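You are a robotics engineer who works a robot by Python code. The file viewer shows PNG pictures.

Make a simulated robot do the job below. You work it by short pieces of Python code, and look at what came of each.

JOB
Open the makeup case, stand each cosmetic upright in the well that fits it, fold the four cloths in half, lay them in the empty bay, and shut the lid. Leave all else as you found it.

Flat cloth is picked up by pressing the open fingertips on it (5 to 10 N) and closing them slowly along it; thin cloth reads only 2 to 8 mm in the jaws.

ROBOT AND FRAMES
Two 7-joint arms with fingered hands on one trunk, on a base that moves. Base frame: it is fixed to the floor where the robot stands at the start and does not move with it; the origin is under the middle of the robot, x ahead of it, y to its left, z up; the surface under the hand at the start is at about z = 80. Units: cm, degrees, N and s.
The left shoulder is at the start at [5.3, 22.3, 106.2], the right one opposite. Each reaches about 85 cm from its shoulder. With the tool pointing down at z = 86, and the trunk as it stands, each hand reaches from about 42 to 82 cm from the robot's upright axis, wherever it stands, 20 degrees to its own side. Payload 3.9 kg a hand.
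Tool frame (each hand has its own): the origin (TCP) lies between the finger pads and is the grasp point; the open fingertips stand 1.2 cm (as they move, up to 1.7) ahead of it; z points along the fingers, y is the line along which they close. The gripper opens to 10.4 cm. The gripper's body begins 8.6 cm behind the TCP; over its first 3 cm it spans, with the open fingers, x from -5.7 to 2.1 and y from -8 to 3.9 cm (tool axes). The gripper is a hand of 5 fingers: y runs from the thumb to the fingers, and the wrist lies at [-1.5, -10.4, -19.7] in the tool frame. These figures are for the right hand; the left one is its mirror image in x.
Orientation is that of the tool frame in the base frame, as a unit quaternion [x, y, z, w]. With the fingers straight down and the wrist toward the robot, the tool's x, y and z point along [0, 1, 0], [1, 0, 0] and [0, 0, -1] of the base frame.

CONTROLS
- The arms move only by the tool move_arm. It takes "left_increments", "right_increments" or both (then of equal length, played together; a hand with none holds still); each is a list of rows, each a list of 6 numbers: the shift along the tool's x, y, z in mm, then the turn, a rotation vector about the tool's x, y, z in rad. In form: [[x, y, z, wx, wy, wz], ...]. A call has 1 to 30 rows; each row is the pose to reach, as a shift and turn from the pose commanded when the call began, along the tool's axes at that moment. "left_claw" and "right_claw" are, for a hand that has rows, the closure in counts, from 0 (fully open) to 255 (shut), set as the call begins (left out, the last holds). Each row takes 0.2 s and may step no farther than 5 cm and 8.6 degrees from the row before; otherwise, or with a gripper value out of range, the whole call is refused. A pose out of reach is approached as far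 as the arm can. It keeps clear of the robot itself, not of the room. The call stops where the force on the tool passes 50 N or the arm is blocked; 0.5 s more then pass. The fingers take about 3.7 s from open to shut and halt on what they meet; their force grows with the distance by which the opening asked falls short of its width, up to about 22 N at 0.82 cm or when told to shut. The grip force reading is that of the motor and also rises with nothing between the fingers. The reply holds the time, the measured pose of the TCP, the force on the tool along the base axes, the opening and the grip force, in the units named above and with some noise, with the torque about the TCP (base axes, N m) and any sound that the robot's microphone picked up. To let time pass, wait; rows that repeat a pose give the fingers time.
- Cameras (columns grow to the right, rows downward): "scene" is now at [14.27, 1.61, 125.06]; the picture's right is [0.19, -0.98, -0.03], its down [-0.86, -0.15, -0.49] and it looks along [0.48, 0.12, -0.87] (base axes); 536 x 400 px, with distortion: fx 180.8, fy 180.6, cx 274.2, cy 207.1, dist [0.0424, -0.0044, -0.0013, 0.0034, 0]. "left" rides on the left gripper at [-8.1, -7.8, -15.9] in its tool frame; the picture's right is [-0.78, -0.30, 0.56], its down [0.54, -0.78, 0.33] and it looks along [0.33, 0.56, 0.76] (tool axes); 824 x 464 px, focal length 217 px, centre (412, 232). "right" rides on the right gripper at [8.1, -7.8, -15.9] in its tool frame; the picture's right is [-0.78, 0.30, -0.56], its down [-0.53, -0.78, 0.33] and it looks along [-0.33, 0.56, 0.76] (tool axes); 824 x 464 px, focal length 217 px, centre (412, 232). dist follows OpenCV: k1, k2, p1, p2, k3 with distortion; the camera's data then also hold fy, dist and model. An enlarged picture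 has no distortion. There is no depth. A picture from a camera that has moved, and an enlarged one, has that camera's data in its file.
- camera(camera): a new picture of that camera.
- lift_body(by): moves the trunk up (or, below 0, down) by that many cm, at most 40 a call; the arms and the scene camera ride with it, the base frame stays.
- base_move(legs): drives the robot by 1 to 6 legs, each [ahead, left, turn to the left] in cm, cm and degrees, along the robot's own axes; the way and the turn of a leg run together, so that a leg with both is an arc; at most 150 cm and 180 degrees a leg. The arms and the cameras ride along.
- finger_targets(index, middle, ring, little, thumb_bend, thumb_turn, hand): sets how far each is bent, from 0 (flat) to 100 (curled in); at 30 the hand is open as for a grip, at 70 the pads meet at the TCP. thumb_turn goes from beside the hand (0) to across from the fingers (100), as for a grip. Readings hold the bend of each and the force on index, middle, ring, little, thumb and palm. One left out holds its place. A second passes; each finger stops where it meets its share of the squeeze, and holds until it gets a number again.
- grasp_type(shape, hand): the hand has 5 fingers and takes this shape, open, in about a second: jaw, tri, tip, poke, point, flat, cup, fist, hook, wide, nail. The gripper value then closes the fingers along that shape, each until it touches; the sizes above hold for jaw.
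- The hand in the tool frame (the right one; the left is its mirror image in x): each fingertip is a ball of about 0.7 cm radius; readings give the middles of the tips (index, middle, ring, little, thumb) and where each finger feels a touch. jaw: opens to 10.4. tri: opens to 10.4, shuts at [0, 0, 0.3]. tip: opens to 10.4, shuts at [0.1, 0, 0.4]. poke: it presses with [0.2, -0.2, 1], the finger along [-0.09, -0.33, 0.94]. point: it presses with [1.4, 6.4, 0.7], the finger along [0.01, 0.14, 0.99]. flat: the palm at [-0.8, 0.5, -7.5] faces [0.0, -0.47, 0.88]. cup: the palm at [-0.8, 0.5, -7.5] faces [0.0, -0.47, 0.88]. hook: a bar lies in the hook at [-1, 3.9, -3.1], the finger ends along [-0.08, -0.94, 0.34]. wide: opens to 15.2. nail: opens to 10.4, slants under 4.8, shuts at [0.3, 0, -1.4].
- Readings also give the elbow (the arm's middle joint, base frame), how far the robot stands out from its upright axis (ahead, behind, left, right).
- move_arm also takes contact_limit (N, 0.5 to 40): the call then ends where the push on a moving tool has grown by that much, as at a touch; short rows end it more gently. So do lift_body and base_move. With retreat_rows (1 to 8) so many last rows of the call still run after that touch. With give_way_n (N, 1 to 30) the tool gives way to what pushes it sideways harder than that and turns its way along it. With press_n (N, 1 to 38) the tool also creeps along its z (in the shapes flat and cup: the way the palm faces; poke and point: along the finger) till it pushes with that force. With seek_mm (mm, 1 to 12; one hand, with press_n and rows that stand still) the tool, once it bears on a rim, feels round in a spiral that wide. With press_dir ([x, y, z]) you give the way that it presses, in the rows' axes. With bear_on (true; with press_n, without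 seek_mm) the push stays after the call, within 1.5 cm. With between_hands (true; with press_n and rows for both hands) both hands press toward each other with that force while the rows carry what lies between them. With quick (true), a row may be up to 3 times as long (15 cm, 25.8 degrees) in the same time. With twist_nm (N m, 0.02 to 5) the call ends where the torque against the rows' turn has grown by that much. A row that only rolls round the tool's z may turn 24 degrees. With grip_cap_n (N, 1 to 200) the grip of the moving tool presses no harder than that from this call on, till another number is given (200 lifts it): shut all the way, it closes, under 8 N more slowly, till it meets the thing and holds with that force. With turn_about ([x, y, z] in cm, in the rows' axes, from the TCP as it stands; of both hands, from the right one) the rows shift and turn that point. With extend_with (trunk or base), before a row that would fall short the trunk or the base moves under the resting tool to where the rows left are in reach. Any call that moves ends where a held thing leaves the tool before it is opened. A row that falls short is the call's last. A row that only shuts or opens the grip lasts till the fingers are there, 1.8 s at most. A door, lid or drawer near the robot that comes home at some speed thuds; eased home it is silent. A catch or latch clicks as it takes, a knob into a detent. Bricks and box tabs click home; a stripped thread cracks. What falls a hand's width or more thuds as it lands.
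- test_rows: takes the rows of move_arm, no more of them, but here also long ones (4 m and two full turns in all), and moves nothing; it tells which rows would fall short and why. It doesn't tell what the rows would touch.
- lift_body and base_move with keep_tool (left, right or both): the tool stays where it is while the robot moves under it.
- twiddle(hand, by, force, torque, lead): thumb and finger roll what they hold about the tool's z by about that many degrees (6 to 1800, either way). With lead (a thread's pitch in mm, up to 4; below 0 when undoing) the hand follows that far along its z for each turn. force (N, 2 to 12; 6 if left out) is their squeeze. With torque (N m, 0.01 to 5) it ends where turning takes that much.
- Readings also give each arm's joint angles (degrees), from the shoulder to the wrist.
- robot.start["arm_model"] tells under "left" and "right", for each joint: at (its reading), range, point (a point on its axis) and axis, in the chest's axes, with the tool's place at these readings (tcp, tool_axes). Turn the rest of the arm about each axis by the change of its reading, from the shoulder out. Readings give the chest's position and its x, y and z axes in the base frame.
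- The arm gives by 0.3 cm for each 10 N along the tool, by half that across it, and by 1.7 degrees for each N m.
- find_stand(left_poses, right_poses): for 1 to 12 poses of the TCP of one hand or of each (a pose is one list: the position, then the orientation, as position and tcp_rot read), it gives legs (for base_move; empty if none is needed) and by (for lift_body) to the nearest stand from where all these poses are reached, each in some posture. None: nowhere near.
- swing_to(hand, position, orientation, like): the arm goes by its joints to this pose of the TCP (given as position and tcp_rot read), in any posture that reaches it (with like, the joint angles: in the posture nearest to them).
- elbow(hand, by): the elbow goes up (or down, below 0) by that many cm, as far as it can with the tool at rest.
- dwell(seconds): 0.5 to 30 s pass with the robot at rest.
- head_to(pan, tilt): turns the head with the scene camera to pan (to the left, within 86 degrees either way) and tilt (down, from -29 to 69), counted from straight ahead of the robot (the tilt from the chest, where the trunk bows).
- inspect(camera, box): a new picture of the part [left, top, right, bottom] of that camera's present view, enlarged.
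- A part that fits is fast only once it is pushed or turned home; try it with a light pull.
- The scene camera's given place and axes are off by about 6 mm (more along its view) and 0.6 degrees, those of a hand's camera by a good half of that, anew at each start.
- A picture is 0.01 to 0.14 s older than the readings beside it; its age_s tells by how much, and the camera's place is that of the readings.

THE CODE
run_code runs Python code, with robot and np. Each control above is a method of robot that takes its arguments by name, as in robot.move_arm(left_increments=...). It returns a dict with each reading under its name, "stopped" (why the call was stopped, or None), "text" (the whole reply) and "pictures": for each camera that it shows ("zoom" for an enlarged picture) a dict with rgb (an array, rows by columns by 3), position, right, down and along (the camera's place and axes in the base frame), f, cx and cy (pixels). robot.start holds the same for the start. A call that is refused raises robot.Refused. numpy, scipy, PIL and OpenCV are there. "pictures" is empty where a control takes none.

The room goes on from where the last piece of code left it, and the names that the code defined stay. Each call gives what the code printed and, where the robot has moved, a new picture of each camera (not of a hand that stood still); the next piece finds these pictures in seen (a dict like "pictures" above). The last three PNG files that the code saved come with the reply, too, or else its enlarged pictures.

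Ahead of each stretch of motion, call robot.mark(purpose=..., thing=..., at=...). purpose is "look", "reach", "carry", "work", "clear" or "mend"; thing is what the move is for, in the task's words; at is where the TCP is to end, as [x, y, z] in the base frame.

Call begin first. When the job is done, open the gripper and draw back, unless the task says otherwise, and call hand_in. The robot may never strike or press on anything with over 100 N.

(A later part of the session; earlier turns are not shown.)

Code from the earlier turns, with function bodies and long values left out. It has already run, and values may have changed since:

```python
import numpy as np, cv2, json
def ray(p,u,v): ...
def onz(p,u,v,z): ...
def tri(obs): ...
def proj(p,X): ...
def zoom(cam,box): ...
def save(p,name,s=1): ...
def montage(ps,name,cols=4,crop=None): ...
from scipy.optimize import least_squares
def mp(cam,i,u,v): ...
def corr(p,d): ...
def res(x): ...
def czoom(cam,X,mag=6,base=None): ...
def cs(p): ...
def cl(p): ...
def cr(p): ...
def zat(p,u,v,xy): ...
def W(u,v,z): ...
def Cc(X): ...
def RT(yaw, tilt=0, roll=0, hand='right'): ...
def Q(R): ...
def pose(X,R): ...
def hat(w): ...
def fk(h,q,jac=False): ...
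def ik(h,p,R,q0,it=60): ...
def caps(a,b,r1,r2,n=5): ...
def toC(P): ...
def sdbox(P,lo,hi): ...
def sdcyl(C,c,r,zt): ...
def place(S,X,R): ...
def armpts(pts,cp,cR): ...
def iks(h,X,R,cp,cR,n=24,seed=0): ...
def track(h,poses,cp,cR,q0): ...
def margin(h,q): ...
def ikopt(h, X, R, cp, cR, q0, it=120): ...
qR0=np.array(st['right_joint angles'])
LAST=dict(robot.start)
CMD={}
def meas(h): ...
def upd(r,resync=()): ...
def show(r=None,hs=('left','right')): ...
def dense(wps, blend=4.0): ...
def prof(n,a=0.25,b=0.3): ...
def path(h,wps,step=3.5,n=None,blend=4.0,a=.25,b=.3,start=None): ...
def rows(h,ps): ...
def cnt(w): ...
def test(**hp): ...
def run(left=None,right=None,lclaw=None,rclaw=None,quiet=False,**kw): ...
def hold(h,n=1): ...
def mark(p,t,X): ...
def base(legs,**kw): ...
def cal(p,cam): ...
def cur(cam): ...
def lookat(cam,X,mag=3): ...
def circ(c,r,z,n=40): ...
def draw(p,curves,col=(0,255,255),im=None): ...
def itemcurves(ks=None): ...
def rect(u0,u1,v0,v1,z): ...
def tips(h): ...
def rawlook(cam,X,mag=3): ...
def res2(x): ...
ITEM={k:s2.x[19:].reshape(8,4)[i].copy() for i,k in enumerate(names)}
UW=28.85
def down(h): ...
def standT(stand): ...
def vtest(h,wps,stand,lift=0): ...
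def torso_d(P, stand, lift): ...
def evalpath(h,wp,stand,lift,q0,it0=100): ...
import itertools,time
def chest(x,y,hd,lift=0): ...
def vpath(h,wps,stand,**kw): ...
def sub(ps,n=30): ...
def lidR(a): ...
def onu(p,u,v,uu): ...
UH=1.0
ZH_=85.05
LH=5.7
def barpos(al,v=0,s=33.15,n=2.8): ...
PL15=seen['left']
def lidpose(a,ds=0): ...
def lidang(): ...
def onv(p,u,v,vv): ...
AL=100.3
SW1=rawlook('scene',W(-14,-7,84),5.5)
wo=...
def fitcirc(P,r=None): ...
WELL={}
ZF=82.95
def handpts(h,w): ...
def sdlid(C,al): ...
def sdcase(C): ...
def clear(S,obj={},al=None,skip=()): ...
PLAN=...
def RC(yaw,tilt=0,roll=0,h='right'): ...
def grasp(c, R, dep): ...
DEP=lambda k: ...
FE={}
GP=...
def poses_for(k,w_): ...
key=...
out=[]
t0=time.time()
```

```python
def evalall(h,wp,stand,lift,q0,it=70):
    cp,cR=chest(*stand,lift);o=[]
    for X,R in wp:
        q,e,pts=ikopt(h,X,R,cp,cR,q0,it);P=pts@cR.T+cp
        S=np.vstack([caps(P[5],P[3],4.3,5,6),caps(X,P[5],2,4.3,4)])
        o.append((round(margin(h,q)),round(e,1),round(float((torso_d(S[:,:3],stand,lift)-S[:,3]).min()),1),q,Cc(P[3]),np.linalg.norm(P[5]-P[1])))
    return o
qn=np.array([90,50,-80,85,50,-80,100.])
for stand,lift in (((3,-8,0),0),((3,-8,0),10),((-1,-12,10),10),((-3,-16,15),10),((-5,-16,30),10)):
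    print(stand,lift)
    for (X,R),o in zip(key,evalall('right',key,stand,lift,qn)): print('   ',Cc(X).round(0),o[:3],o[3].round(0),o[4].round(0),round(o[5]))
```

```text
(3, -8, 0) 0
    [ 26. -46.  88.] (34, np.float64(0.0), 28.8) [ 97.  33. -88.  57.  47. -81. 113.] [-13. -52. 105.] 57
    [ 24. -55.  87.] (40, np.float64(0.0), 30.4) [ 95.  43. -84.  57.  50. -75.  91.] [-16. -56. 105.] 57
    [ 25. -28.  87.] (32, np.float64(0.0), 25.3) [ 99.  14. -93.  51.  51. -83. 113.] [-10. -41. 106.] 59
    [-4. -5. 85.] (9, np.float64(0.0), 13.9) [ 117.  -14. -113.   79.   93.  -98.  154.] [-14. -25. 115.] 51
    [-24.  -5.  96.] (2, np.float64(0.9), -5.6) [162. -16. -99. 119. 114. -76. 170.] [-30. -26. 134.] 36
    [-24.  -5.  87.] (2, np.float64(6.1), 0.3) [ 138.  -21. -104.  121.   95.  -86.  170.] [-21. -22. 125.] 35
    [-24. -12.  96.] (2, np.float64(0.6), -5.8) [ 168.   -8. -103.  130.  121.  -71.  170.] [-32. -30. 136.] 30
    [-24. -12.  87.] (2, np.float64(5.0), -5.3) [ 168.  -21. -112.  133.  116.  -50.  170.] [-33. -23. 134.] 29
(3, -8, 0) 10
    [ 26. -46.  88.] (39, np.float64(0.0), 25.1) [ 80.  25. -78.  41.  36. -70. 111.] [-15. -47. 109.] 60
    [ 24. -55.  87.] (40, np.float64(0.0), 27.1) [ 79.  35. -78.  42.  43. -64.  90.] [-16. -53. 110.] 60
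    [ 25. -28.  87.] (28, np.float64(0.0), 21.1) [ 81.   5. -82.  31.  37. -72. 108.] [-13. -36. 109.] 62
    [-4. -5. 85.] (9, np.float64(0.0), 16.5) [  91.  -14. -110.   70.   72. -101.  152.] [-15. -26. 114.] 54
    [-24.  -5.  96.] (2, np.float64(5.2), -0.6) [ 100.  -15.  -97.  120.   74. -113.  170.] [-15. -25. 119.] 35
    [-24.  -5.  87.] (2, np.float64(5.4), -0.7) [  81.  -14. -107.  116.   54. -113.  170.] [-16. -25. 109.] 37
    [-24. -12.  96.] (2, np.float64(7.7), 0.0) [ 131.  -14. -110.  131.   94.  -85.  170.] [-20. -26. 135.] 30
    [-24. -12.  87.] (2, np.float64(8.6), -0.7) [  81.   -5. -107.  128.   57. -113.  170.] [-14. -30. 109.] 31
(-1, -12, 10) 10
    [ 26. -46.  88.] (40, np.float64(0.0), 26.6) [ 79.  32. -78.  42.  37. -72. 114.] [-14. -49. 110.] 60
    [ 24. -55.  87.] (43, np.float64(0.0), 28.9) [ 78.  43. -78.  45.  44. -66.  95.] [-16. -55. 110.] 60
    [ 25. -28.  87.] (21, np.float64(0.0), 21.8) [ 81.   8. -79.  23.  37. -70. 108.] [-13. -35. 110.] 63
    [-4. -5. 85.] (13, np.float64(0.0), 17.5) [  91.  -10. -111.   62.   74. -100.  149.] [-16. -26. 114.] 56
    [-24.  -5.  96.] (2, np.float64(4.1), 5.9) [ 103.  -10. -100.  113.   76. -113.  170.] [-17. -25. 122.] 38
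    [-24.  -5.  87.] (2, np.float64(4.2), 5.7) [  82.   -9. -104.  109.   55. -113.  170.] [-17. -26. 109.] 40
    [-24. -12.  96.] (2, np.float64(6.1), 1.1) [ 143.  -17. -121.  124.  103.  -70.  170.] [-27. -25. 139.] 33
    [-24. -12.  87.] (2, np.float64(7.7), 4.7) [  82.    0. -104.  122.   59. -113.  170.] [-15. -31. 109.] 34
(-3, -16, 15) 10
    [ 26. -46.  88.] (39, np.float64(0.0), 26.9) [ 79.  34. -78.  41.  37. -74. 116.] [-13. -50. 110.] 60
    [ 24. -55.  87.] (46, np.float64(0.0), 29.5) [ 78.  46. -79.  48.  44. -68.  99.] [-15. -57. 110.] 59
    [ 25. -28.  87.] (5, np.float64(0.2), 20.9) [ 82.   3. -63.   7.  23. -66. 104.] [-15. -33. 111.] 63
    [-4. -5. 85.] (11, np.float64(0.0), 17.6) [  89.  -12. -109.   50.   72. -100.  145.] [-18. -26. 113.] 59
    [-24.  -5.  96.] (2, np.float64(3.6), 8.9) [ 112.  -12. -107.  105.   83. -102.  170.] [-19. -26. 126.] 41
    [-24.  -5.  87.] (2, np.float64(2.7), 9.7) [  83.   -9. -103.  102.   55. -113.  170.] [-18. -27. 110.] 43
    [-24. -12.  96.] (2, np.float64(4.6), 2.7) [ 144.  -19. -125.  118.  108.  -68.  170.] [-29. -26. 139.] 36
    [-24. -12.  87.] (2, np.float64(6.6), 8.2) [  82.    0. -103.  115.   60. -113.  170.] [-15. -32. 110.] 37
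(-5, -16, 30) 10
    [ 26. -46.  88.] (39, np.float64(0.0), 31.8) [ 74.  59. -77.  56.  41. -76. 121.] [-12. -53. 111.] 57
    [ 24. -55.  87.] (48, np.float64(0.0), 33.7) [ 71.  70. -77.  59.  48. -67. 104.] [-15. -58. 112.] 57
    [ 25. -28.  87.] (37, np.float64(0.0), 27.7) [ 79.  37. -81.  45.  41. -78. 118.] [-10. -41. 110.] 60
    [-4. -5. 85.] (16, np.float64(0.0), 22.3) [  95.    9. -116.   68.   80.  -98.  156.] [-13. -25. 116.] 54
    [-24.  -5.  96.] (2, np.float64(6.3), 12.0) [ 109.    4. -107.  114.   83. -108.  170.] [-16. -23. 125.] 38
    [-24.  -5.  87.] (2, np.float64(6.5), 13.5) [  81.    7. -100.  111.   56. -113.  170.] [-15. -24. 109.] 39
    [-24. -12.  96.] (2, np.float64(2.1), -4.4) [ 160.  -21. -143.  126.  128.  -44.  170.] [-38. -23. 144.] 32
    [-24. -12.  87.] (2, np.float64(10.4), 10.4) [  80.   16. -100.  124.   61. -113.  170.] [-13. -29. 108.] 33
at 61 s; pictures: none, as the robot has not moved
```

```python
for stand,lift in (((3,-8,0),0),((3,-8,0),10),((-3,-16,15),10),((-5,-12,10),0),((-8,-16,25),0),((-8,-16,25),8)):
    print(stand,lift,'picks',[(o[0],float(o[1]),round(o[5])) for o in evalall('right',key[:3],stand,lift,qn)])
    for w_ in ('priR','lipL','lipR'):
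        c=np.r_[WELL[w_][:2],88]
        for dz in (0,6):
            wp=[(grasp(c,RC(y,15),1.5)+[0,0,dz],RC(y,15)) for y in (-30,-15,0,15,45,75,90,105)]
            print('   ',w_,dz,' '.join('[m%d e%.0f d%.0f v%d]'%(o[0],o[1],o[2],o[4][1]) for o in evalall('right',wp,stand,lift,qn)))
```

```text
(3, -8, 0) 0 picks [(34, 0.0, 57), (40, 0.0, 57), (32, 0.0, 59)]
    priR 0 [m2 e0 d6 v-34] [m5 e0 d6 v-37] [m2 e0 d7 v-42] [m2 e1 d9 v-47] [m6 e0 d12 v-53] [m17 e0 d17 v-54] [m24 e0 d20 v-52] [m31 e0 d20 v-50]
    priR 6 [m6 e0 d2 v-35] [m6 e0 d2 v-39] [m3 e0 d2 v-43] [m2 e0 d4 v-48] [m7 e0 d9 v-53] [m18 e0 d15 v-53] [m25 e0 d18 v-52] [m32 e0 d20 v-49]
    lipL 0 [m2 e3 d-0 v-23] [m5 e0 d0 v-26] [m9 e0 d1 v-29] [m6 e0 d3 v-33] [m6 e0 d8 v-42] [m15 e0 d12 v-45] [m22 e0 d15 v-44] [m29 e0 d15 v-42]
    lipL 6 [m2 e0 d-4 v-25] [m9 e0 d-2 v-28] [m10 e0 d-1 v-31] [m7 e0 d0 v-35] [m7 e0 d4 v-42] [m16 e0 d9 v-45] [m23 e0 d12 v-44] [m30 e0 d14 v-42]
    lipR 0 [m2 e5 d-1 v-29] [m2 e1 d0 v-31] [m2 e5 d3 v-36] [m2 e7 d7 v-42] [m2 e5 d10 v-51] [m6 e0 d12 v-53] [m13 e0 d14 v-52] [m19 e0 d14 v-50]
    lipR 6 [m2 e2 d-4 v-31] [m2 e1 d-3 v-34] [m2 e4 d-1 v-39] [m2 e6 d1 v-44] [m2 e4 d5 v-51] [m7 e0 d9 v-53] [m14 e0 d12 v-52] [m20 e0 d14 v-50]
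(3, -8, 0) 10 picks [(39, 0.0, 60), (40, 0.0, 60), (28, 0.0, 62)]
    priR 0 [m6 e0 d6 v-36] [m12 e0 d6 v-40] [m9 e0 d7 v-45] [m9 e0 d9 v-49] [m14 e0 d14 v-54] [m26 e0 d19 v-53] [m33 e0 d21 v-52] [m40 e0 d22 v-49]
    priR 6 [m6 e0 d6 v-35] [m9 e0 d6 v-39] [m6 e0 d7 v-43] [m5 e0 d9 v-48] [m11 e0 d14 v-54] [m23 e0 d19 v-54] [m30 e0 d21 v-52] [m37 e0 d22 v-50]
    lipL 0 [m2 e1 d-0 v-26] [m7 e0 d0 v-28] [m14 e0 d1 v-32] [m13 e0 d3 v-37] [m14 e0 d8 v-44] [m23 e0 d15 v-46] [m30 e0 d17 v-45] [m37 e0 d18 v-43]
    lipL 6 [m2 e1 d-0 v-25] [m9 e0 d0 v-27] [m12 e0 d1 v-31] [m9 e0 d3 v-35] [m10 e0 d8 v-43] [m20 e0 d15 v-46] [m27 e0 d16 v-45] [m34 e0 d17 v-43]
    lipR 0 [m2 e3 d-1 v-32] [m4 e0 d-0 v-35] [m3 e0 d1 v-39] [m2 e1 d3 v-46] [m4 e0 d8 v-53] [m14 e0 d14 v-54] [m21 e0 d16 v-52] [m27 e0 d18 v-50]
    lipR 6 [m2 e3 d-1 v-31] [m3 e0 d-0 v-33] [m2 e2 d2 v-38] [m2 e4 d5 v-43] [m2 e1 d8 v-52] [m11 e0 d14 v-54] [m18 e0 d15 v-52] [m24 e0 d16 v-50]
(-3, -16, 15) 10 picks [(39, 0.0, 60), (46, 0.0, 59), (5, 0.2, 63)]
    priR 0 [m8 e0 d13 v-36] [m15 e0 d12 v-39] [m19 e0 d13 v-44] [m17 e0 d14 v-48] [m21 e0 d17 v-53] [m32 e0 d22 v-54] [m39 e0 d24 v-52] [m47 e0 d24 v-50]
    priR 6 [m6 e0 d13 v-35] [m18 e0 d12 v-39] [m16 e0 d13 v-43] [m14 e0 d14 v-47] [m18 e0 d17 v-53] [m29 e0 d22 v-54] [m36 e0 d24 v-52] [m44 e0 d25 v-50]
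    lipL 0 [m4 e0 d10 v-27] [m11 e0 d9 v-29] [m18 e0 d9 v-33] [m24 e0 d10 v-37] [m24 e0 d15 v-44] [m32 e0 d19 v-46] [m39 e0 d21 v-45] [m44 e0 d22 v-43]
    lipL 6 [m2 e0 d10 v-26] [m13 e0 d9 v-29] [m21 e0 d9 v-32] [m21 e0 d10 v-36] [m21 e0 d15 v-43] [m29 e0 d19 v-45] [m36 e0 d21 v-45] [m44 e0 d22 v-43]
    lipR 0 [m2 e1 d7 v-33] [m7 e0 d7 v-35] [m13 e0 d7 v-39] [m10 e0 d8 v-44] [m12 e0 d12 v-52] [m21 e0 d17 v-53] [m28 e0 d20 v-52] [m35 e0 d21 v-50]
    lipR 6 [m2 e2 d7 v-32] [m8 e0 d7 v-34] [m10 e0 d7 v-38] [m7 e0 d8 v-42] [m8 e0 d12 v-51] [m18 e0 d18 v-53] [m25 e0 d20 v-52] [m32 e0 d22 v-50]
(-5, -12, 10) 0 picks [(34, 0.0, 61), (38, 0.0, 61), (5, 0.0, 63)]
    priR 0 [m10 e0 d12 v-37] [m15 e0 d11 v-40] [m11 e0 d12 v-45] [m11 e0 d13 v-49] [m16 e0 d17 v-54] [m28 e0 d23 v-53] [m35 e0 d25 v-52] [m43 e0 d27 v-49]
    priR 6 [m14 e0 d9 v-38] [m16 e0 d8 v-41] [m12 e0 d9 v-45] [m12 e0 d10 v-49] [m17 e0 d15 v-53] [m29 e0 d21 v-53] [m36 e0 d24 v-51] [m42 e0 d25 v-49]
    lipL 0 [m2 e0 d9 v-27] [m14 e0 d9 v-30] [m18 e0 d9 v-33] [m15 e0 d10 v-37] [m16 e0 d13 v-44] [m26 e0 d19 v-46] [m33 e0 d21 v-45] [m41 e0 d23 v-43]
    lipL 6 [m7 e0 d5 v-28] [m18 e0 d5 v-31] [m19 e0 d5 v-35] [m16 e0 d6 v-38] [m17 e0 d11 v-44] [m27 e0 d17 v-45] [m34 e0 d19 v-44] [m42 e0 d21 v-42]
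    lipR 0 [m2 e2 d8 v-33] [m8 e0 d8 v-36] [m4 e0 d8 v-40] [m2 e0 d9 v-45] [m6 e0 d12 v-52] [m16 e0 d17 v-53] [m23 e0 d20 v-52] [m30 e0 d22 v-50]
    lipR 6 [m3 e0 d3 v-34] [m9 e0 d3 v-38] [m5 e0 d4 v-42] [m3 e0 d5 v-46] [m7 e0 d9 v-52] [m17 e0 d15 v-53] [m24 e0 d18 v-52] [m31 e0 d21 v-50]
(-8, -16, 25) 0 picks [(34, 0.0, 59), (39, 0.0, 58), (33, 0.0, 61)]
    priR 0 [m6 e0 d14 v-35] [m13 e0 d14 v-39] [m10 e0 d14 v-43] [m8 e0 d15 v-48] [m13 e0 d19 v-53] [m24 e0 d25 v-54] [m32 e0 d27 v-52] [m39 e0 d29 v-50]
    priR 6 [m10 e0 d11 v-37] [m14 e0 d11 v-40] [m11 e0 d11 v-44] [m9 e0 d12 v-48] [m14 e0 d17 v-53] [m25 e0 d24 v-53] [m32 e0 d26 v-52] [m40 e0 d28 v-49]
    lipL 0 [m2 e1 d12 v-25] [m11 e0 d12 v-28] [m18 e0 d12 v-32] [m14 e0 d12 v-35] [m15 e0 d15 v-43] [m24 e0 d20 v-45] [m30 e0 d23 v-44] [m38 e0 d25 v-43]
    lipL 6 [m5 e0 d10 v-27] [m15 e0 d9 v-30] [m18 e0 d9 v-33] [m15 e0 d10 v-37] [m16 e0 d13 v-43] [m25 e0 d19 v-45] [m31 e0 d22 v-44] [m39 e0 d24 v-42]
    lipR 0 [m2 e3 d10 v-31] [m6 e0 d10 v-34] [m3 e0 d10 v-38] [m2 e1 d10 v-43] [m3 e0 d14 v-51] [m13 e0 d19 v-53] [m20 e0 d22 v-52] [m27 e0 d24 v-50]
    lipR 6 [m2 e1 d6 v-33] [m9 e0 d6 v-36] [m4 e0 d6 v-40] [m2 e0 d6 v-44] [m4 e0 d11 v-51] [m14 e0 d17 v-53] [m21 e0 d20 v-52] [m28 e0 d23 v-50]
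(-8, -16, 25) 8 picks [(34, 0.0, 61), (39, 0.0, 60), (5, 0.4, 63)]
    priR 0 [m9 e0 d18 v-36] [m16 e0 d16 v-40] [m16 e0 d16 v-44] [m15 e0 d16 v-49] [m19 e0 d20 v-54] [m31 e0 d25 v-54] [m38 e0 d27 v-52] [m46 e0 d28 v-50]
    priR 6 [m8 e0 d15 v-36] [m17 e0 d14 v-40] [m13 e0 d15 v-44] [m12 e0 d16 v-48] [m17 e0 d20 v-54] [m29 e0 d25 v-54] [m36 e0 d27 v-52] [m44 e0 d28 v-50]
    lipL 0 [m2 e0 d16 v-27] [m13 e0 d15 v-29] [m20 e0 d14 v-33] [m20 e0 d15 v-37] [m21 e0 d18 v-44] [m30 e0 d22 v-46] [m37 e0 d24 v-45] [m44 e0 d25 v-43]
    lipL 6 [m2 e0 d13 v-26] [m13 e0 d13 v-29] [m21 e0 d13 v-32] [m18 e0 d14 v-36] [m18 e0 d16 v-43] [m28 e0 d21 v-46] [m35 e0 d24 v-45] [m42 e0 d25 v-43]
    lipR 0 [m2 e1 d12 v-33] [m9 e0 d11 v-35] [m9 e0 d11 v-39] [m7 e0 d11 v-44] [m10 e0 d15 v-52] [m20 e0 d20 v-54] [m26 e0 d23 v-52] [m33 e0 d24 v-50]
    lipR 6 [m2 e2 d12 v-32] [m9 e0 d11 v-35] [m7 e0 d11 v-39] [m4 e0 d11 v-44] [m7 e0 d15 v-52] [m17 e0 d20 v-53] [m24 e0 d23 v-52] [m31 e0 d25 v-50]
at 61 s; pictures: none, as the robot has not moved
```

```python
PLAN=[('jarW','powder'),('jarP','blush'),('lipB','lipL'),('lipA','lipR'),('grnA','priL'),('grnB','priR'),('fndA','fndL'),('fndB','fndR')]
for i,(k,w_) in enumerate(PLAN):
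    it=ITEM[k];oth={a_:ITEM[a_] for a_,_ in PLAN[i+1:]};pl={a_:np.r_[WELL[b_][:2],ITEM[a_][2],ITEM[a_][3]] for a_,b_ in PLAN[:i]}
    for tilt in ((3,) if k.startswith('jar') else (5,18) if k!='fndB' else (18,24)):
        pk={y:clear(place(handpts('right',2*it[3]+1.4),grasp(it,RC(y,tilt),DEP(k)),RC(y,tilt)),oth) for y in range(-80,1,10)}
        c=np.r_[WELL[w_][:2],it[2]+(0.8 if k.startswith('jar') else 0)]
        pc={y:clear(place(handpts('right',2*it[3]+0.6),grasp(c,RC(y,tilt),DEP(k)),RC(y,tilt)),pl) for y in range(-60,31,15)}
        print(k,tilt,'pick ',' '.join('%d:%.1f%s'%(y,v[0],v[1][:4]) for y,v in pk.items()))
        print('       place',' '.join('%d:%.1f%s'%(y,v[0],v[1][:4]) for y,v in pc.items()))
PS=cs(seen['scene'])
print('legs',[Cc(onu(PS,a_,b_,-31)) for a_,b_ in [(376,305),(390,300),(185,242),(196,250)]])
```

```text
jarW 3 pick  -80:2.1lipB -70:1.8lipB -60:1.8lipB -50:1.8lipB -40:1.7lipB -30:1.2lipB -20:0.6lipB -10:0.1fndA 0:-0.3fndA
       place -60:0.4case -45:0.1case -30:-0.2case -15:-0.3case 0:-0.4case 15:-0.9lid 30:-1.5lid
jarP 3 pick  -80:1.9bask -70:2.8bask -60:3.0tabl -50:2.4bask -40:1.8bask -30:1.4bask -20:1.1bask -10:1.0bask 0:0.9bask
       place -60:-0.1case -45:-0.1case -30:-0.0case -15:-0.1case 0:-0.1case 15:-0.7lid 30:-1.4lid
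lipB 5 pick  -80:0.3wall -70:2.1wall -60:1.7fndB -50:1.0fndB -40:0.4fndB -30:-0.2fndB -20:-0.8fndB -10:-1.1fndB 0:-1.1fndB
       place -60:2.2case -45:2.5case -30:2.5case -15:2.3case 0:2.3case 15:2.3case 30:2.3case
lipB 18 pick  -80:2.5grnB -70:2.2fndB -60:1.7fndB -50:1.3fndB -40:0.9fndB -30:0.3fndB -20:-0.2fndB -10:-0.7fndB 0:-1.0fndB
       place -60:1.6case -45:2.2case -30:2.2case -15:2.2case 0:2.2case 15:2.2case 30:2.2case
lipA 5 pick  -80:-4.2wall -70:-2.5wall -60:-0.6wall -50:-0.5wall -40:-0.8wall -30:-1.1wall -20:-1.3wall -10:-1.3wall 0:-1.2wall
       place -60:1.3case -45:1.1case -30:1.1case -15:1.3case 0:1.7case 15:1.9case 30:2.4case
lipA 18 pick  -80:-0.1wall -70:1.1lid -60:0.7wall -50:0.2wall -40:-0.3wall -30:-0.7wall -20:-1.0wall -10:-1.1wall 0:-1.2wall
       place -60:0.9case -45:0.8case -30:0.8case -15:0.8case 0:0.8case 15:1.0case 30:1.6case
grnA 5 pick  -80:-1.0lid -70:-0.3lid -60:0.9lid -50:2.4lid -40:2.3lid -30:0.9lid -20:0.6lid -10:1.5fndA 0:1.5fndA
       place -60:2.2case -45:2.5case -30:2.2lipB -15:1.8lipB 0:1.6lipB 15:1.7lipB 30:2.2lipB
grnA 18 pick  -80:-0.6lid -70:1.2lid -60:3.1lid -50:2.6lid -40:2.6lid -30:2.1fndA -20:1.3fndA -10:0.6fndA 0:0.4fndA
       place -60:2.2lipA -45:2.4lipB -30:1.9lipB -15:1.6lipB 0:1.6lipB 15:1.9lipB 30:2.5lipB
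grnB 5 pick  -80:-3.0wall -70:-1.2wall -60:0.7wall -50:0.6wall -40:0.2wall -30:-0.1wall -20:-0.2wall -10:-0.2wall 0:-0.2wall
       place -60:1.6case -45:1.5case -30:1.6case -15:1.7case 0:1.6lipA 15:1.8lipA 30:2.2lipA
grnB 18 pick  -80:1.2wall -70:2.5wall -60:1.9wall -50:1.3wall -40:0.8wall -30:0.4wall -20:0.1wall -10:-0.1wall 0:-0.2wall
       place -60:1.2case -45:1.1case -30:1.1case -15:1.3case 0:1.5case 15:1.6case 30:2.2case
fndA 5 pick  -80:-1.9wall -70:-0.1wall -60:1.8wall -50:1.5fndB -40:1.2wall -30:0.8fndB -20:0.6fndB -10:0.6wall 0:0.7wall
       place -60:2.4case -45:2.1jarW -30:1.8jarW -15:1.3grnA 0:1.1grnA 15:1.3grnA 30:1.5jarW
fndA 18 pick  -80:2.0fndB -70:2.0fndB -60:1.7fndB -50:1.3fndB -40:0.8fndB -30:0.1fndB -20:-0.3fndB -10:-0.1fndB 0:0.6fndB
       place -60:2.1grnB -45:2.2grnA -30:1.5grnA -15:1.1grnA 0:1.1grnA 15:1.2jarW 30:0.9jarW
fndB 18 pick  -80:-0.7wall -70:0.4wall -60:-0.2wall -50:-0.8wall -40:-1.3wall -30:-1.8wall -20:-2.1wall -10:-2.3wall 0:-2.3wall
       place -60:1.5case -45:1.4case -30:1.5case -15:1.1grnB 0:1.1grnB 15:1.5grnB 30:1.4jarP
fndB 24 pick  -80:1.2wall -70:0.6wall -60:0.0wall -50:-0.5wall -40:-1.1wall -30:-1.6wall -20:-1.9wall -10:-2.2wall 0:-2.3wall
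       place -60:1.2case -45:1.2case -30:1.3case -15:1.1grnB 0:1.1grnB 15:1.6grnB 30:1.2jarP
legs [array([-31.  , -46.56,  53.95]), array([-31.  , -47.11,  65.16]), array([-31.  ,  48.07,  61.84]), array([-31.  ,  44.57,  54.49])]
at 61 s; pictures: none, as the robot has not moved
```

```python
U1=zoom('scene',[290,255,470,390]);U2=zoom('scene',[130,200,290,320])
save(U1,'a.png',1.6);save(U2,'b.png',1.6)
print(robot.find_stand(right_poses=[pose(*a_) for a_ in key[:4]]+[pose(grasp(np.r_[WELL[w_][:2],88],RC(-10,15),1.5)+[0,0,dz],RC(-10,15)) for w_ in ('lipL','lipR') for dz in (0,6)])['text'])
```

```text
legs: [[15.0, -22.5, 0.0], [0.0, 0.0, 30.0]]
by: -20.0
at 61 s; pictures: scene, a.png, b.png
```

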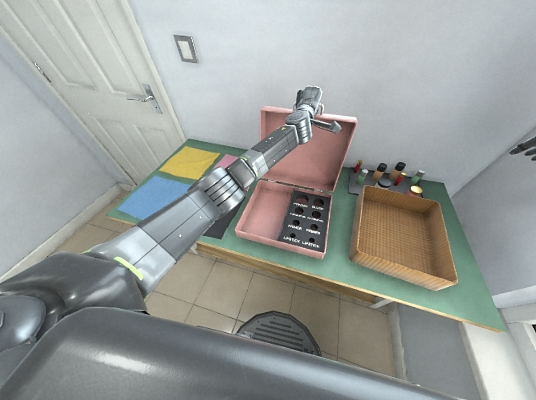

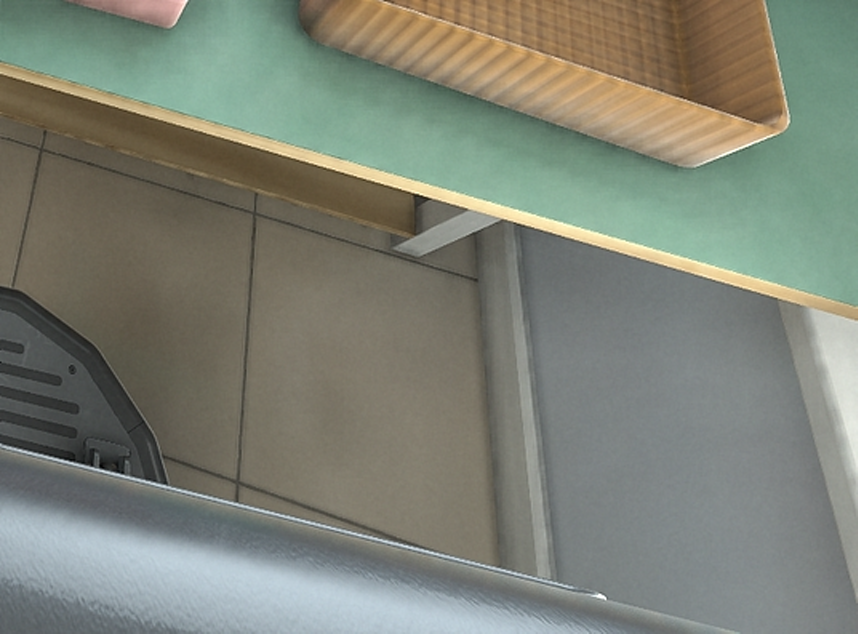

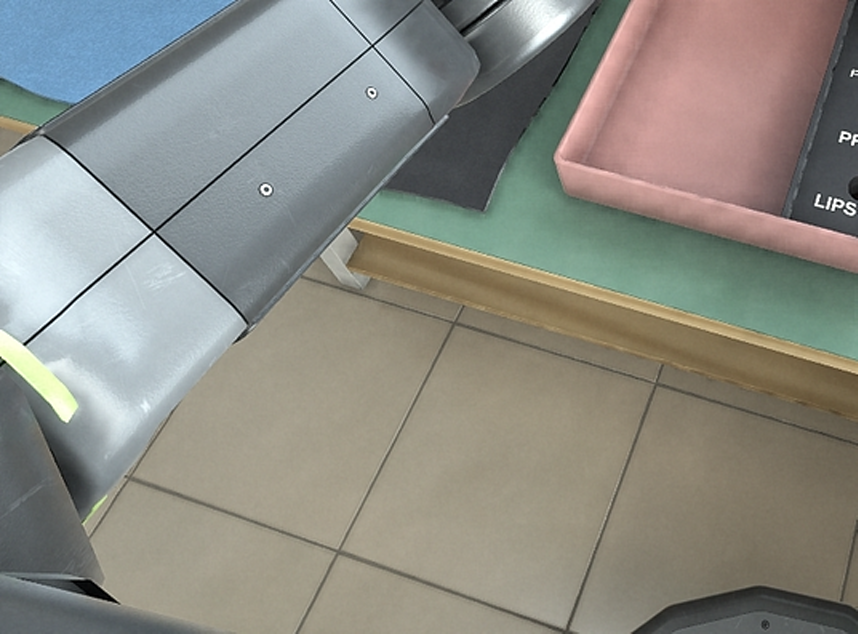

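```python
print('leg feet',Cc(onz(cs(U1),405/1.6,252/1.6,0)),Cc(onz(cs(U2),362/1.6,289/1.6,0)))
print('shelf edge',[Cc(onz(cs(U1),410/1.6,236/1.6,zz)) for zz in (10,20)])
print('sill',[Cc(onv(cs(U1),a_/1.6,b_/1.6,-78)) for a_,b_ in [(780,303),(857,625)]])
GP={'jarW':(-70,3,-55),'jarP':(-60,3,-30),'lipB':(-60,10,-5),'lipA':(-65,18,-5),'grnA':(-45,10,-10),'grnB':(-60,14,-10),'fndA':(-60,12,-25),'fndB':(-76,23,-25)}
key=[];kn=[]
for k,w_ in PLAN:
    a_,b_=poses_for(k,w_)
    if k in('fndB','grnB','lipA'): key.append(a_);kn.append(k)
    if k in('jarW','fndA'): key.append(b_);kn.append(w_)
    if k in('lipA','lipB'): key+=[(b_[0]+[0,0,6],b_[1]),b_];kn+=[w_+'^',w_]
print(kn);out=[]
for x,y,hd,lift in itertools.product((-8,-5,-2),(-20,-14),(12,20,28),(4,10)):
    o=evalall('right',key,(x,y,hd),lift,qn,50)
    out.append((min(a_[0] for a_ in o),x,y,hd,lift,max(a_[1] for a_ in o),min(a_[2] for a_ in o),round(min(a_[4][1] for a_ in o)),max(a_[5] for a_ in o),[a_[0] for a_ in o]))
out.sort(key=lambda a:-a[0])
for o in out[:10]:print(o)
```

```text
leg feet [-16.53 -67.05   0.  ] [-16.75  71.51   0.  ]
shelf edge [array([-17.19, -63.7 ,  10.  ]), array([-20.33, -59.56,  20.  ])]
sill [array([-27.14, -78.  ,  53.66]), array([-49.37, -78.  ,  53.06])]
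['powder', 'lipL^', 'lipL', 'lipA', 'lipR^', 'lipR', 'grnB', 'fndL', 'fndB']
(12, -5, -20, 20, 4, np.float64(0.0), 7.4, -61, np.float64(62.965469475765026), [12, 20, 20, 14, 12, 13, 39, 22, 32])
(9, -8, -20, 28, 4, np.float64(0.0), 9.0, -60, np.float64(62.78698669460166), [16, 25, 21, 17, 9, 10, 41, 22, 34])
(9, -2, -20, 20, 4, np.float64(0.0), 5.7, -64, np.float64(60.14106118145955), [13, 17, 16, 29, 9, 10, 36, 21, 28])
(9, -2, -20, 20, 10, np.float64(0.0), 6.4, -63, np.float64(62.31131468823477), [11, 17, 16, 24, 12, 9, 43, 19, 33])
(8, -5, -20, 28, 10, np.float64(0.0), 8.9, -61, np.float64(62.08639857141189), [17, 21, 17, 26, 10, 8, 45, 20, 36])
(7, -5, -20, 28, 4, np.float64(0.0), 7.2, -63, np.float64(59.93359395130864), [16, 21, 18, 29, 7, 8, 38, 21, 29])
(5, -8, -14, 20, 10, np.float64(16.7), 10.0, -48, np.float64(63.1303885874785), [18, 23, 20, 5, 8, 11, 16, 23, 5])
(5, -5, -14, 20, 10, np.float64(0.2), 7.2, -55, np.float64(63.13040705785528), [18, 21, 17, 5, 5, 8, 42, 20, 36])
(5, -2, -14, 12, 10, np.float64(0.4), 4.9, -56, np.float64(63.1303995533795), [12, 19, 16, 5, 7, 10, 44, 20, 37])
(4, -2, -20, 28, 10, np.float64(0.0), 6.3, -64, np.float64(59.29231817204674), [16, 16, 15, 31, 6, 4, 43, 18, 31])
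at 61 s; pictures: none, as the robot has not moved
```

```python
STAND=(-4,-19.5,22);LIFT=6
Rm,t=standT(STAND)
Xpk,Rpk=W(-17,22,98+19-LIFT),RC(-60,0,0,'left')
Xn,Rn=Rm@Xpk+t,Rm@Rpk;print('park now',Cc(Xn),'right later',Cc(Rm.T@(CMD['right'][0]-t)))
X,R=CMD['left']
mark('clear','makeup case lid',Xn)
p1=path('left',[(X+R@np.array([0,0.25,-2.2]),R)],n=5,a=.3,b=.3)
p2=path('left',[(X+R@np.array([0,0.35,-7]),R),(X+R@np.array([0,2,-13]),R),(W(-11,9,117),RC(-45,0,25,'left')),(Xn,Rn)],start=p1[-1],step=3.3,a=.35)
print(len(p2),test(left=p1+p2))
for X_,R_ in p2[::2]: print(Cc(X_),clear(place(handpts('left',2.4),X_,R_)))
```

```text
park now [-11.03  21.8  111.  ] right later [ 17.13 -45.47 118.1 ]
27 every row is in reach
[ 10.79  -1.49 117.1 ] (-1.0, 'lid')
[  8.97  -1.49 118.5 ] (0.2, 'lid')
[  6.37  -1.49 121.04] (3.3, 'lid')
[  3.38  -1.09 123.8 ] (7.2, 'lid')
[  0.22   0.95 122.75] (8.6, 'lid')
[ -2.97   3.24 121.11] (9.7, 'lid')
[ -6.17   5.53 119.48] (10.7, 'lid')
[ -9.34   7.83 117.84] (12.5, 'lid')
[-10.98  10.62 116.24] (12.9, 'lid')
[-11.01  13.94 114.68] (12.1, 'lid')
[-11.02  17.1  113.2 ] (11.6, 'lid')
[-11.02  19.49 112.08] (11.4, 'lid')
[-11.03  21.05 111.35] (11.3, 'lid')
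[-11.03  21.8  111.  ] (11.3, 'lid')
at 61 s; pictures: scene
```

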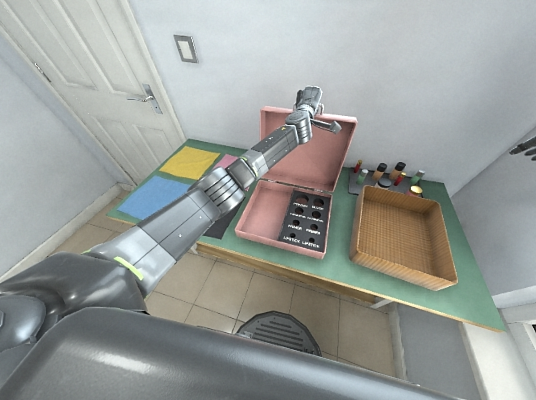

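```python
r=run(left=p1,quiet=True)
r=run(left=hold('left',1),lclaw=cnt(2.4))
p2=path('left',[(X+R@np.array([0,0.35,-7.5]),R),(W(-7,6,119),RC(-30,0,35,'left')),(Xn,Rn)],step=3.3,a=.35,blend=3)
t=test(left=p2);print(t)
if t.startswith('every'): r=run(left=p2)
LW1=rawlook('left',W(-14,-8,83),3.5);save(draw(cl(LW1),[circ(v,v[3],v[2]) for v in WELL.values()]),'a.png',1.5)
```

```text
t 64.9 stopped: None | base [-12.35, -0.32, -0.2] chest [-15.26, -0.26, 126.05]
  left uvz [ 11.23  -1.61 116.89] err [-0.09 -0.11  0.18] 0.7deg F [0.3, 0.3, 3.3] M [-0.02, 0.12, -0.04] w 2.2 g 0.0 ff [0.1, 0.0, 0.0, 0.0, 3.1, 0.0]
     q [66.4, 1.1, -48.6, 53.2, -26.4, -34.2, 67.7] elbow [-37.  15. 114.]
   * left_mean force : [-0.2, 0.4, -0.93]
   * left_touch : [None, None, None, None, [0.0, -3.63, -1.27]]
   * right_mean force : [0.4, -0.21, 0.85]
   * left joints allow a turn about the tool's z of : [80.0, -60.0]
every row is in reach
t 70.8 stopped: None | base [-12.35, -0.32, -0.2] chest [-15.25, -0.09, 126.04]
  left uvz [-10.92  21.69 110.8 ] err [ 0.1  -0.12 -0.2 ] 0.5deg F [-0.1, 0.1, 0.1] M [-0.02, -0.02, 0.01] w 2.43 g 0.1 ff [0.0, 0.0, 0.1, 0.0, 0.0, 0.0]
     q [84.8, 33.9, -63.7, 45.7, 106.4, -93.5, -73.5] elbow [-41.  32. 124.]
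   * left joints allow a turn about the tool's z of : [20.0, -210.0]
at 71 s; pictures: scene, left, a.png
```

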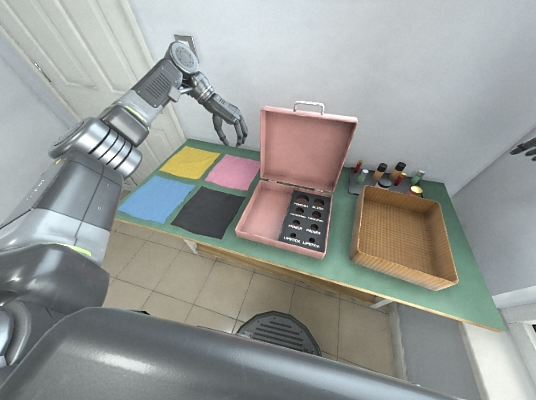

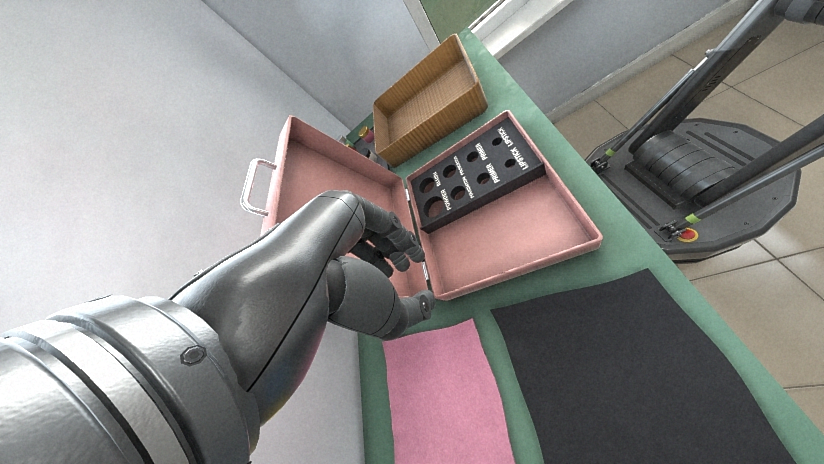

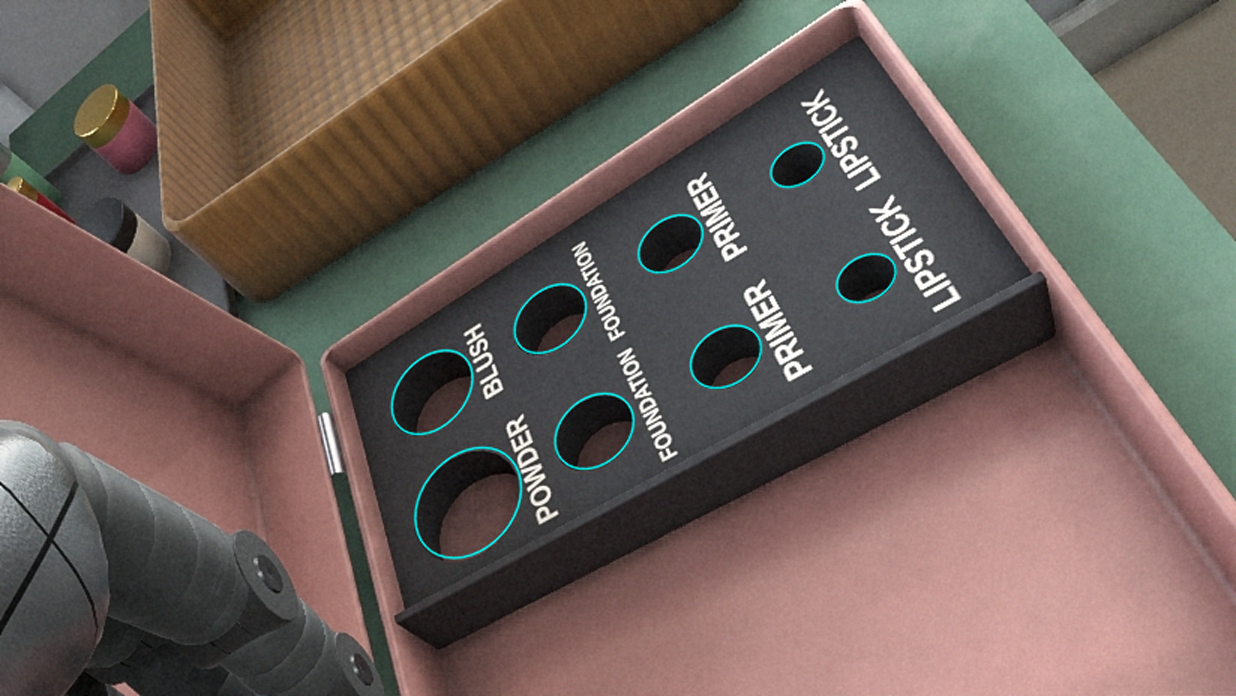

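```python
def leg(stand):
    x,y,hd=LAST['robot x, y, heading'];th=np.radians(stand[2]-hd);c,s_=np.cos(np.radians(hd)),np.sin(np.radians(hd))
    d=np.array([[c,s_],[-s_,c]])@np.array([stand[0]-x,stand[1]-y])
    if abs(th)>1e-3: d=np.linalg.solve(np.array([[np.sin(th),-(1-np.cos(th))],[1-np.cos(th),np.sin(th)]])/th,d)
    return [round(float(d[0]),1),round(float(d[1]),1),round(float(np.degrees(th)),1)]
def lift(by,**kw):
    r=robot.lift_body(by=by,**kw);upd(r,('left','right'));show(r);print(r['chest axes'][0],r['trunk travel left (down, up)']);return r
mark('reach','powder jar',ITEM['jarW'][:3])
print(leg(STAND));r=base([leg(STAND)])
r=lift(LIFT-19)
```

```text
[4.6, -20.5, 22.2]
t 73.1 stopped: None | base [-4.12, -19.23, 22.2] chest [-6.32, -20.53, 126.04]
  left uvz [-16.61  22.01 110.77] err [0. 0. 0.] 0.0deg F [0.1, 0.3, 0.2] M [-0.05, 0.01, -0.01] w 2.43 g 0.1 ff [0.1, 0.0, 0.0, 0.1, 0.0, 0.0]
     q [84.8, 33.9, -63.7, 45.7, 106.4, -93.5, -73.5] elbow [-48.  20. 124.]
  right uvz [ 17.67 -45.32 118.05] err [0. 0. 0.] 0.0deg F [-0.1, -0.1, 0.1] M [0.01, 0.0, 0.01] w 1.82 g 0.1 ff [0.1, 0.0, 0.0, 0.1, 0.0, 0.1]
     q [77.7, 61.2, -53.0, 83.2, 45.8, -88.6, 83.1] elbow [-17. -64. 124.]
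t 75.4 stopped: None | base [-4.12, -19.23, 22.3] chest [-4.41, -19.58, 112.87]
  left uvz [-16.83  22.07  97.92] err [0. 0. 0.] 0.0deg F [0.2, 0.3, 0.2] M [-0.03, 0.04, -0.02] w 2.43 g 0.0 ff [0.0, 0.1, 0.0, 0.0, 0.0, 0.0]
     q [75.9, 29.8, -29.7, 56.2, 81.8, -106.8, -67.0] elbow [-46.  20. 105.]
  right uvz [ 17.53 -45.25 105.26] err [0. 0. 0.] 0.0deg F [0.1, -0.2, 0.4] M [0.01, 0.05, 0.01] w 1.82 g 0.0 ff [0.0, 0.0, 0.1, 0.0, 0.0, 0.0]
     q [64.2, 52.5, -20.5, 88.4, 30.8, -100.6, 71.7] elbow [-15. -60. 104.]
[0.9211, 0.3808, -0.0808] [-24.5, 14.7]
at 75 s; pictures: scene, right, left
```

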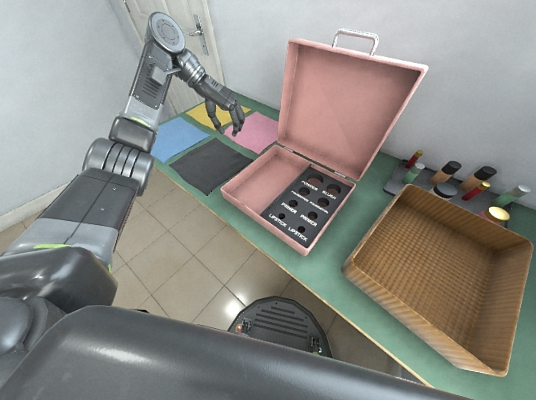

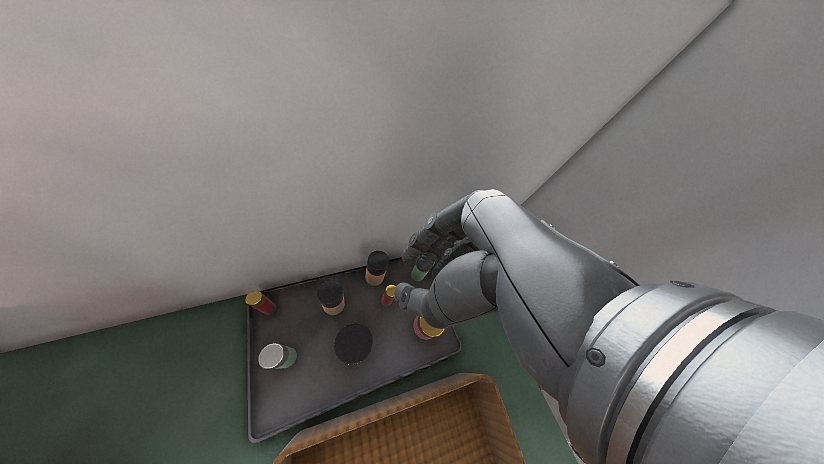

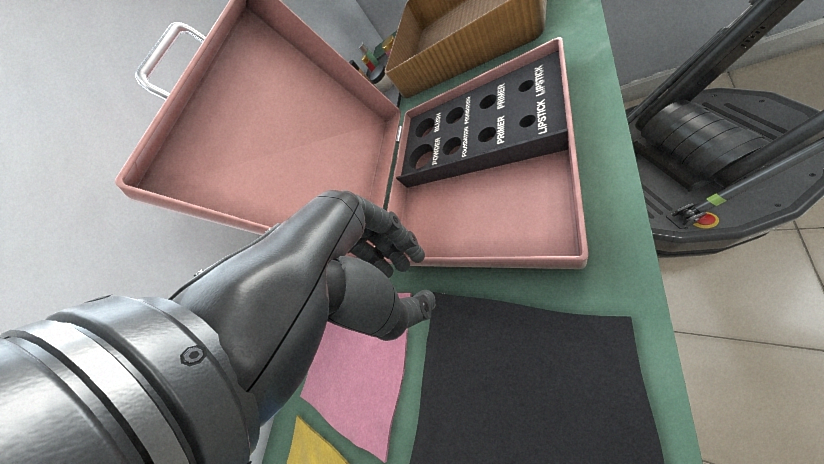

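```python
a=lookat('right',W(18,-41,84),3.3);b=lookat('left',W(-14,-8,83),3.5);c=lookat('scene',W(-14,-8,83),5)
wc=lambda:[circ(v,v[3],v[2]) for v in WELL.values()]
save(draw(a,itemcurves()),'a.png');save(draw(b,wc()),'b.png');save(draw(c,wc()),'c.png',1.5)
LEFTOVER=[k for k,_ in PLAN];PLACED={}
def pathclear(ps,w,obj,item=None,h='right'):
    o=[]
    for X,R in ps:
        S=handpts(h,w)
        if item is not None: S=np.vstack([S,item])
        o.append(clear(place(S,X,R),obj))
    i=int(np.argmin([a_[0] for a_ in o]));return o[i],i,len(o)
def objs(skip=None):
    o={k:ITEM[k] for k in LEFTOVER if k!=skip};o.update({k:v for k,v in PLACED.items() if k!=skip});return o
k,w_=PLAN[0];(Xg,Rg),(Xp,Rp)=poses_for(k,w_)
p1=path('right',[(Xg+[0,0,9],Rg),(Xg+[0,0,3.5],Rg)])
p2=path('right',[(Xg+[0,0,13.5],Rg),(W(-6,-30,98),RC(-55,3)),(Xp+[0,0,10],Rp),(Xp+[0,0,4],Rp)],start=(Xg,Rg))
print(pathclear(p1,7.2,objs(k)),pathclear(p2,5.5,objs(k)),test(right=p1+[(Xg,Rg)]+p2+[(Xp,Rp)]))
print([clear(place(handpts('right',5.5),X,R),objs(k)) for X,R in p2])
```

```text
((2.6, 'lipB'), 9, 10) ((1.8, 'lid'), 24, 25) every row is in reach
[(2.4, 'lipB'), (2.7, 'lipB'), (3.4, 'lipB'), (4.8, 'lipB'), (6.7, 'wall'), (7.5, 'wall'), (8.7, 'lid'), (6.6, 'lid'), (4.9, 'lid'), (3.3, 'lid'), (3.5, 'lid'), (5.7, 'lid'), (7.6, 'lid'), (7.9, 'basket'), (7.5, 'basket'), (6.4, 'lid'), (4.3, 'lid'), (3.7, 'lid'), (3.4, 'lid'), (3.0, 'lid'), (2.7, 'lid'), (2.4, 'lid'), (2.1, 'lid'), (1.9, 'lid'), (1.8, 'lid')]
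at 75 s; pictures: scene, a.png, b.png, c.png
```

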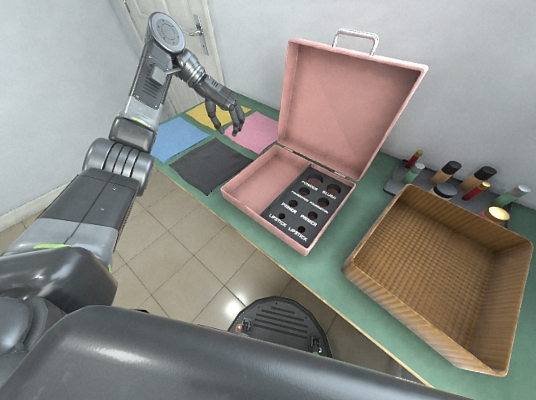

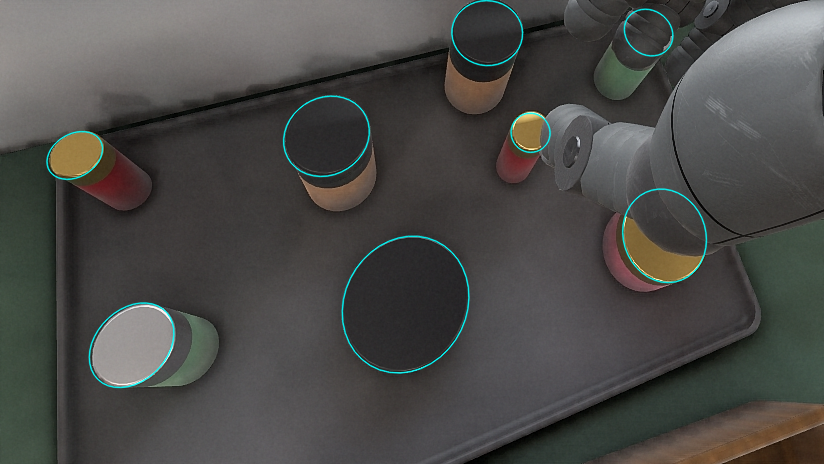

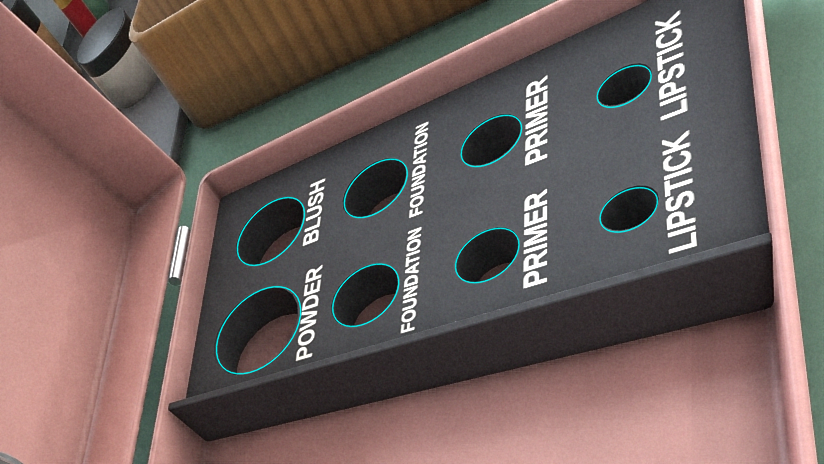

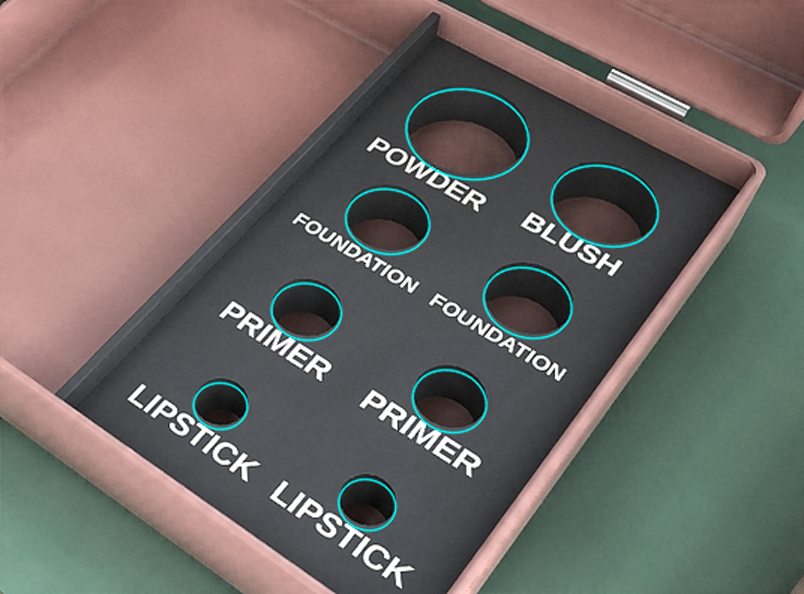

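```python
WL0=rawlook('left',W(-14,-8,83),3.8);WS0=rawlook('scene',W(-14,-8,83),5)
mark('reach','powder jar',Xg)
p1=path('right',[(Xg+[0,0,10],Rg),(Xg+[0,0,3.5],Rg)],step=2.6)
r=run(right=p1,rclaw=cnt(7.1))
print(LAST['right_fingertips'])
a=lookat('right',ITEM['jarW'][:3]+[0,0,1],2.2);save(draw(a,itemcurves()+list(tips('right'))),'a.png')
```

```text
t 78.9 stopped: None | base [-4.13, -19.23, 22.3] chest [-4.37, -19.5, 112.92]
  right uvz [ 15.5  -39.8   88.33] err [ 0.07  0.08 -0.12] 0.1deg F [0.1, -0.1, 0.6] M [0.04, 0.03, 0.0] w 7.14 g 0.0 ff [0.0, 0.0, 0.0, 0.0, 0.0, 0.0]
     q [74.4, 40.4, -60.9, 67.0, 33.6, -111.0, 110.5] elbow [-12. -52. 105.]
   * right joints allow a turn about the tool's z of : [40.0, -180.0]
[[0.64, 4.24, 0.34], [-1.04, 4.28, 0.34], [-2.74, 4.37, -0.01], [-4.25, 4.08, -1.19], [0.01, -4.4, 0.31]]
at 79 s; pictures: scene, right, a.png
```

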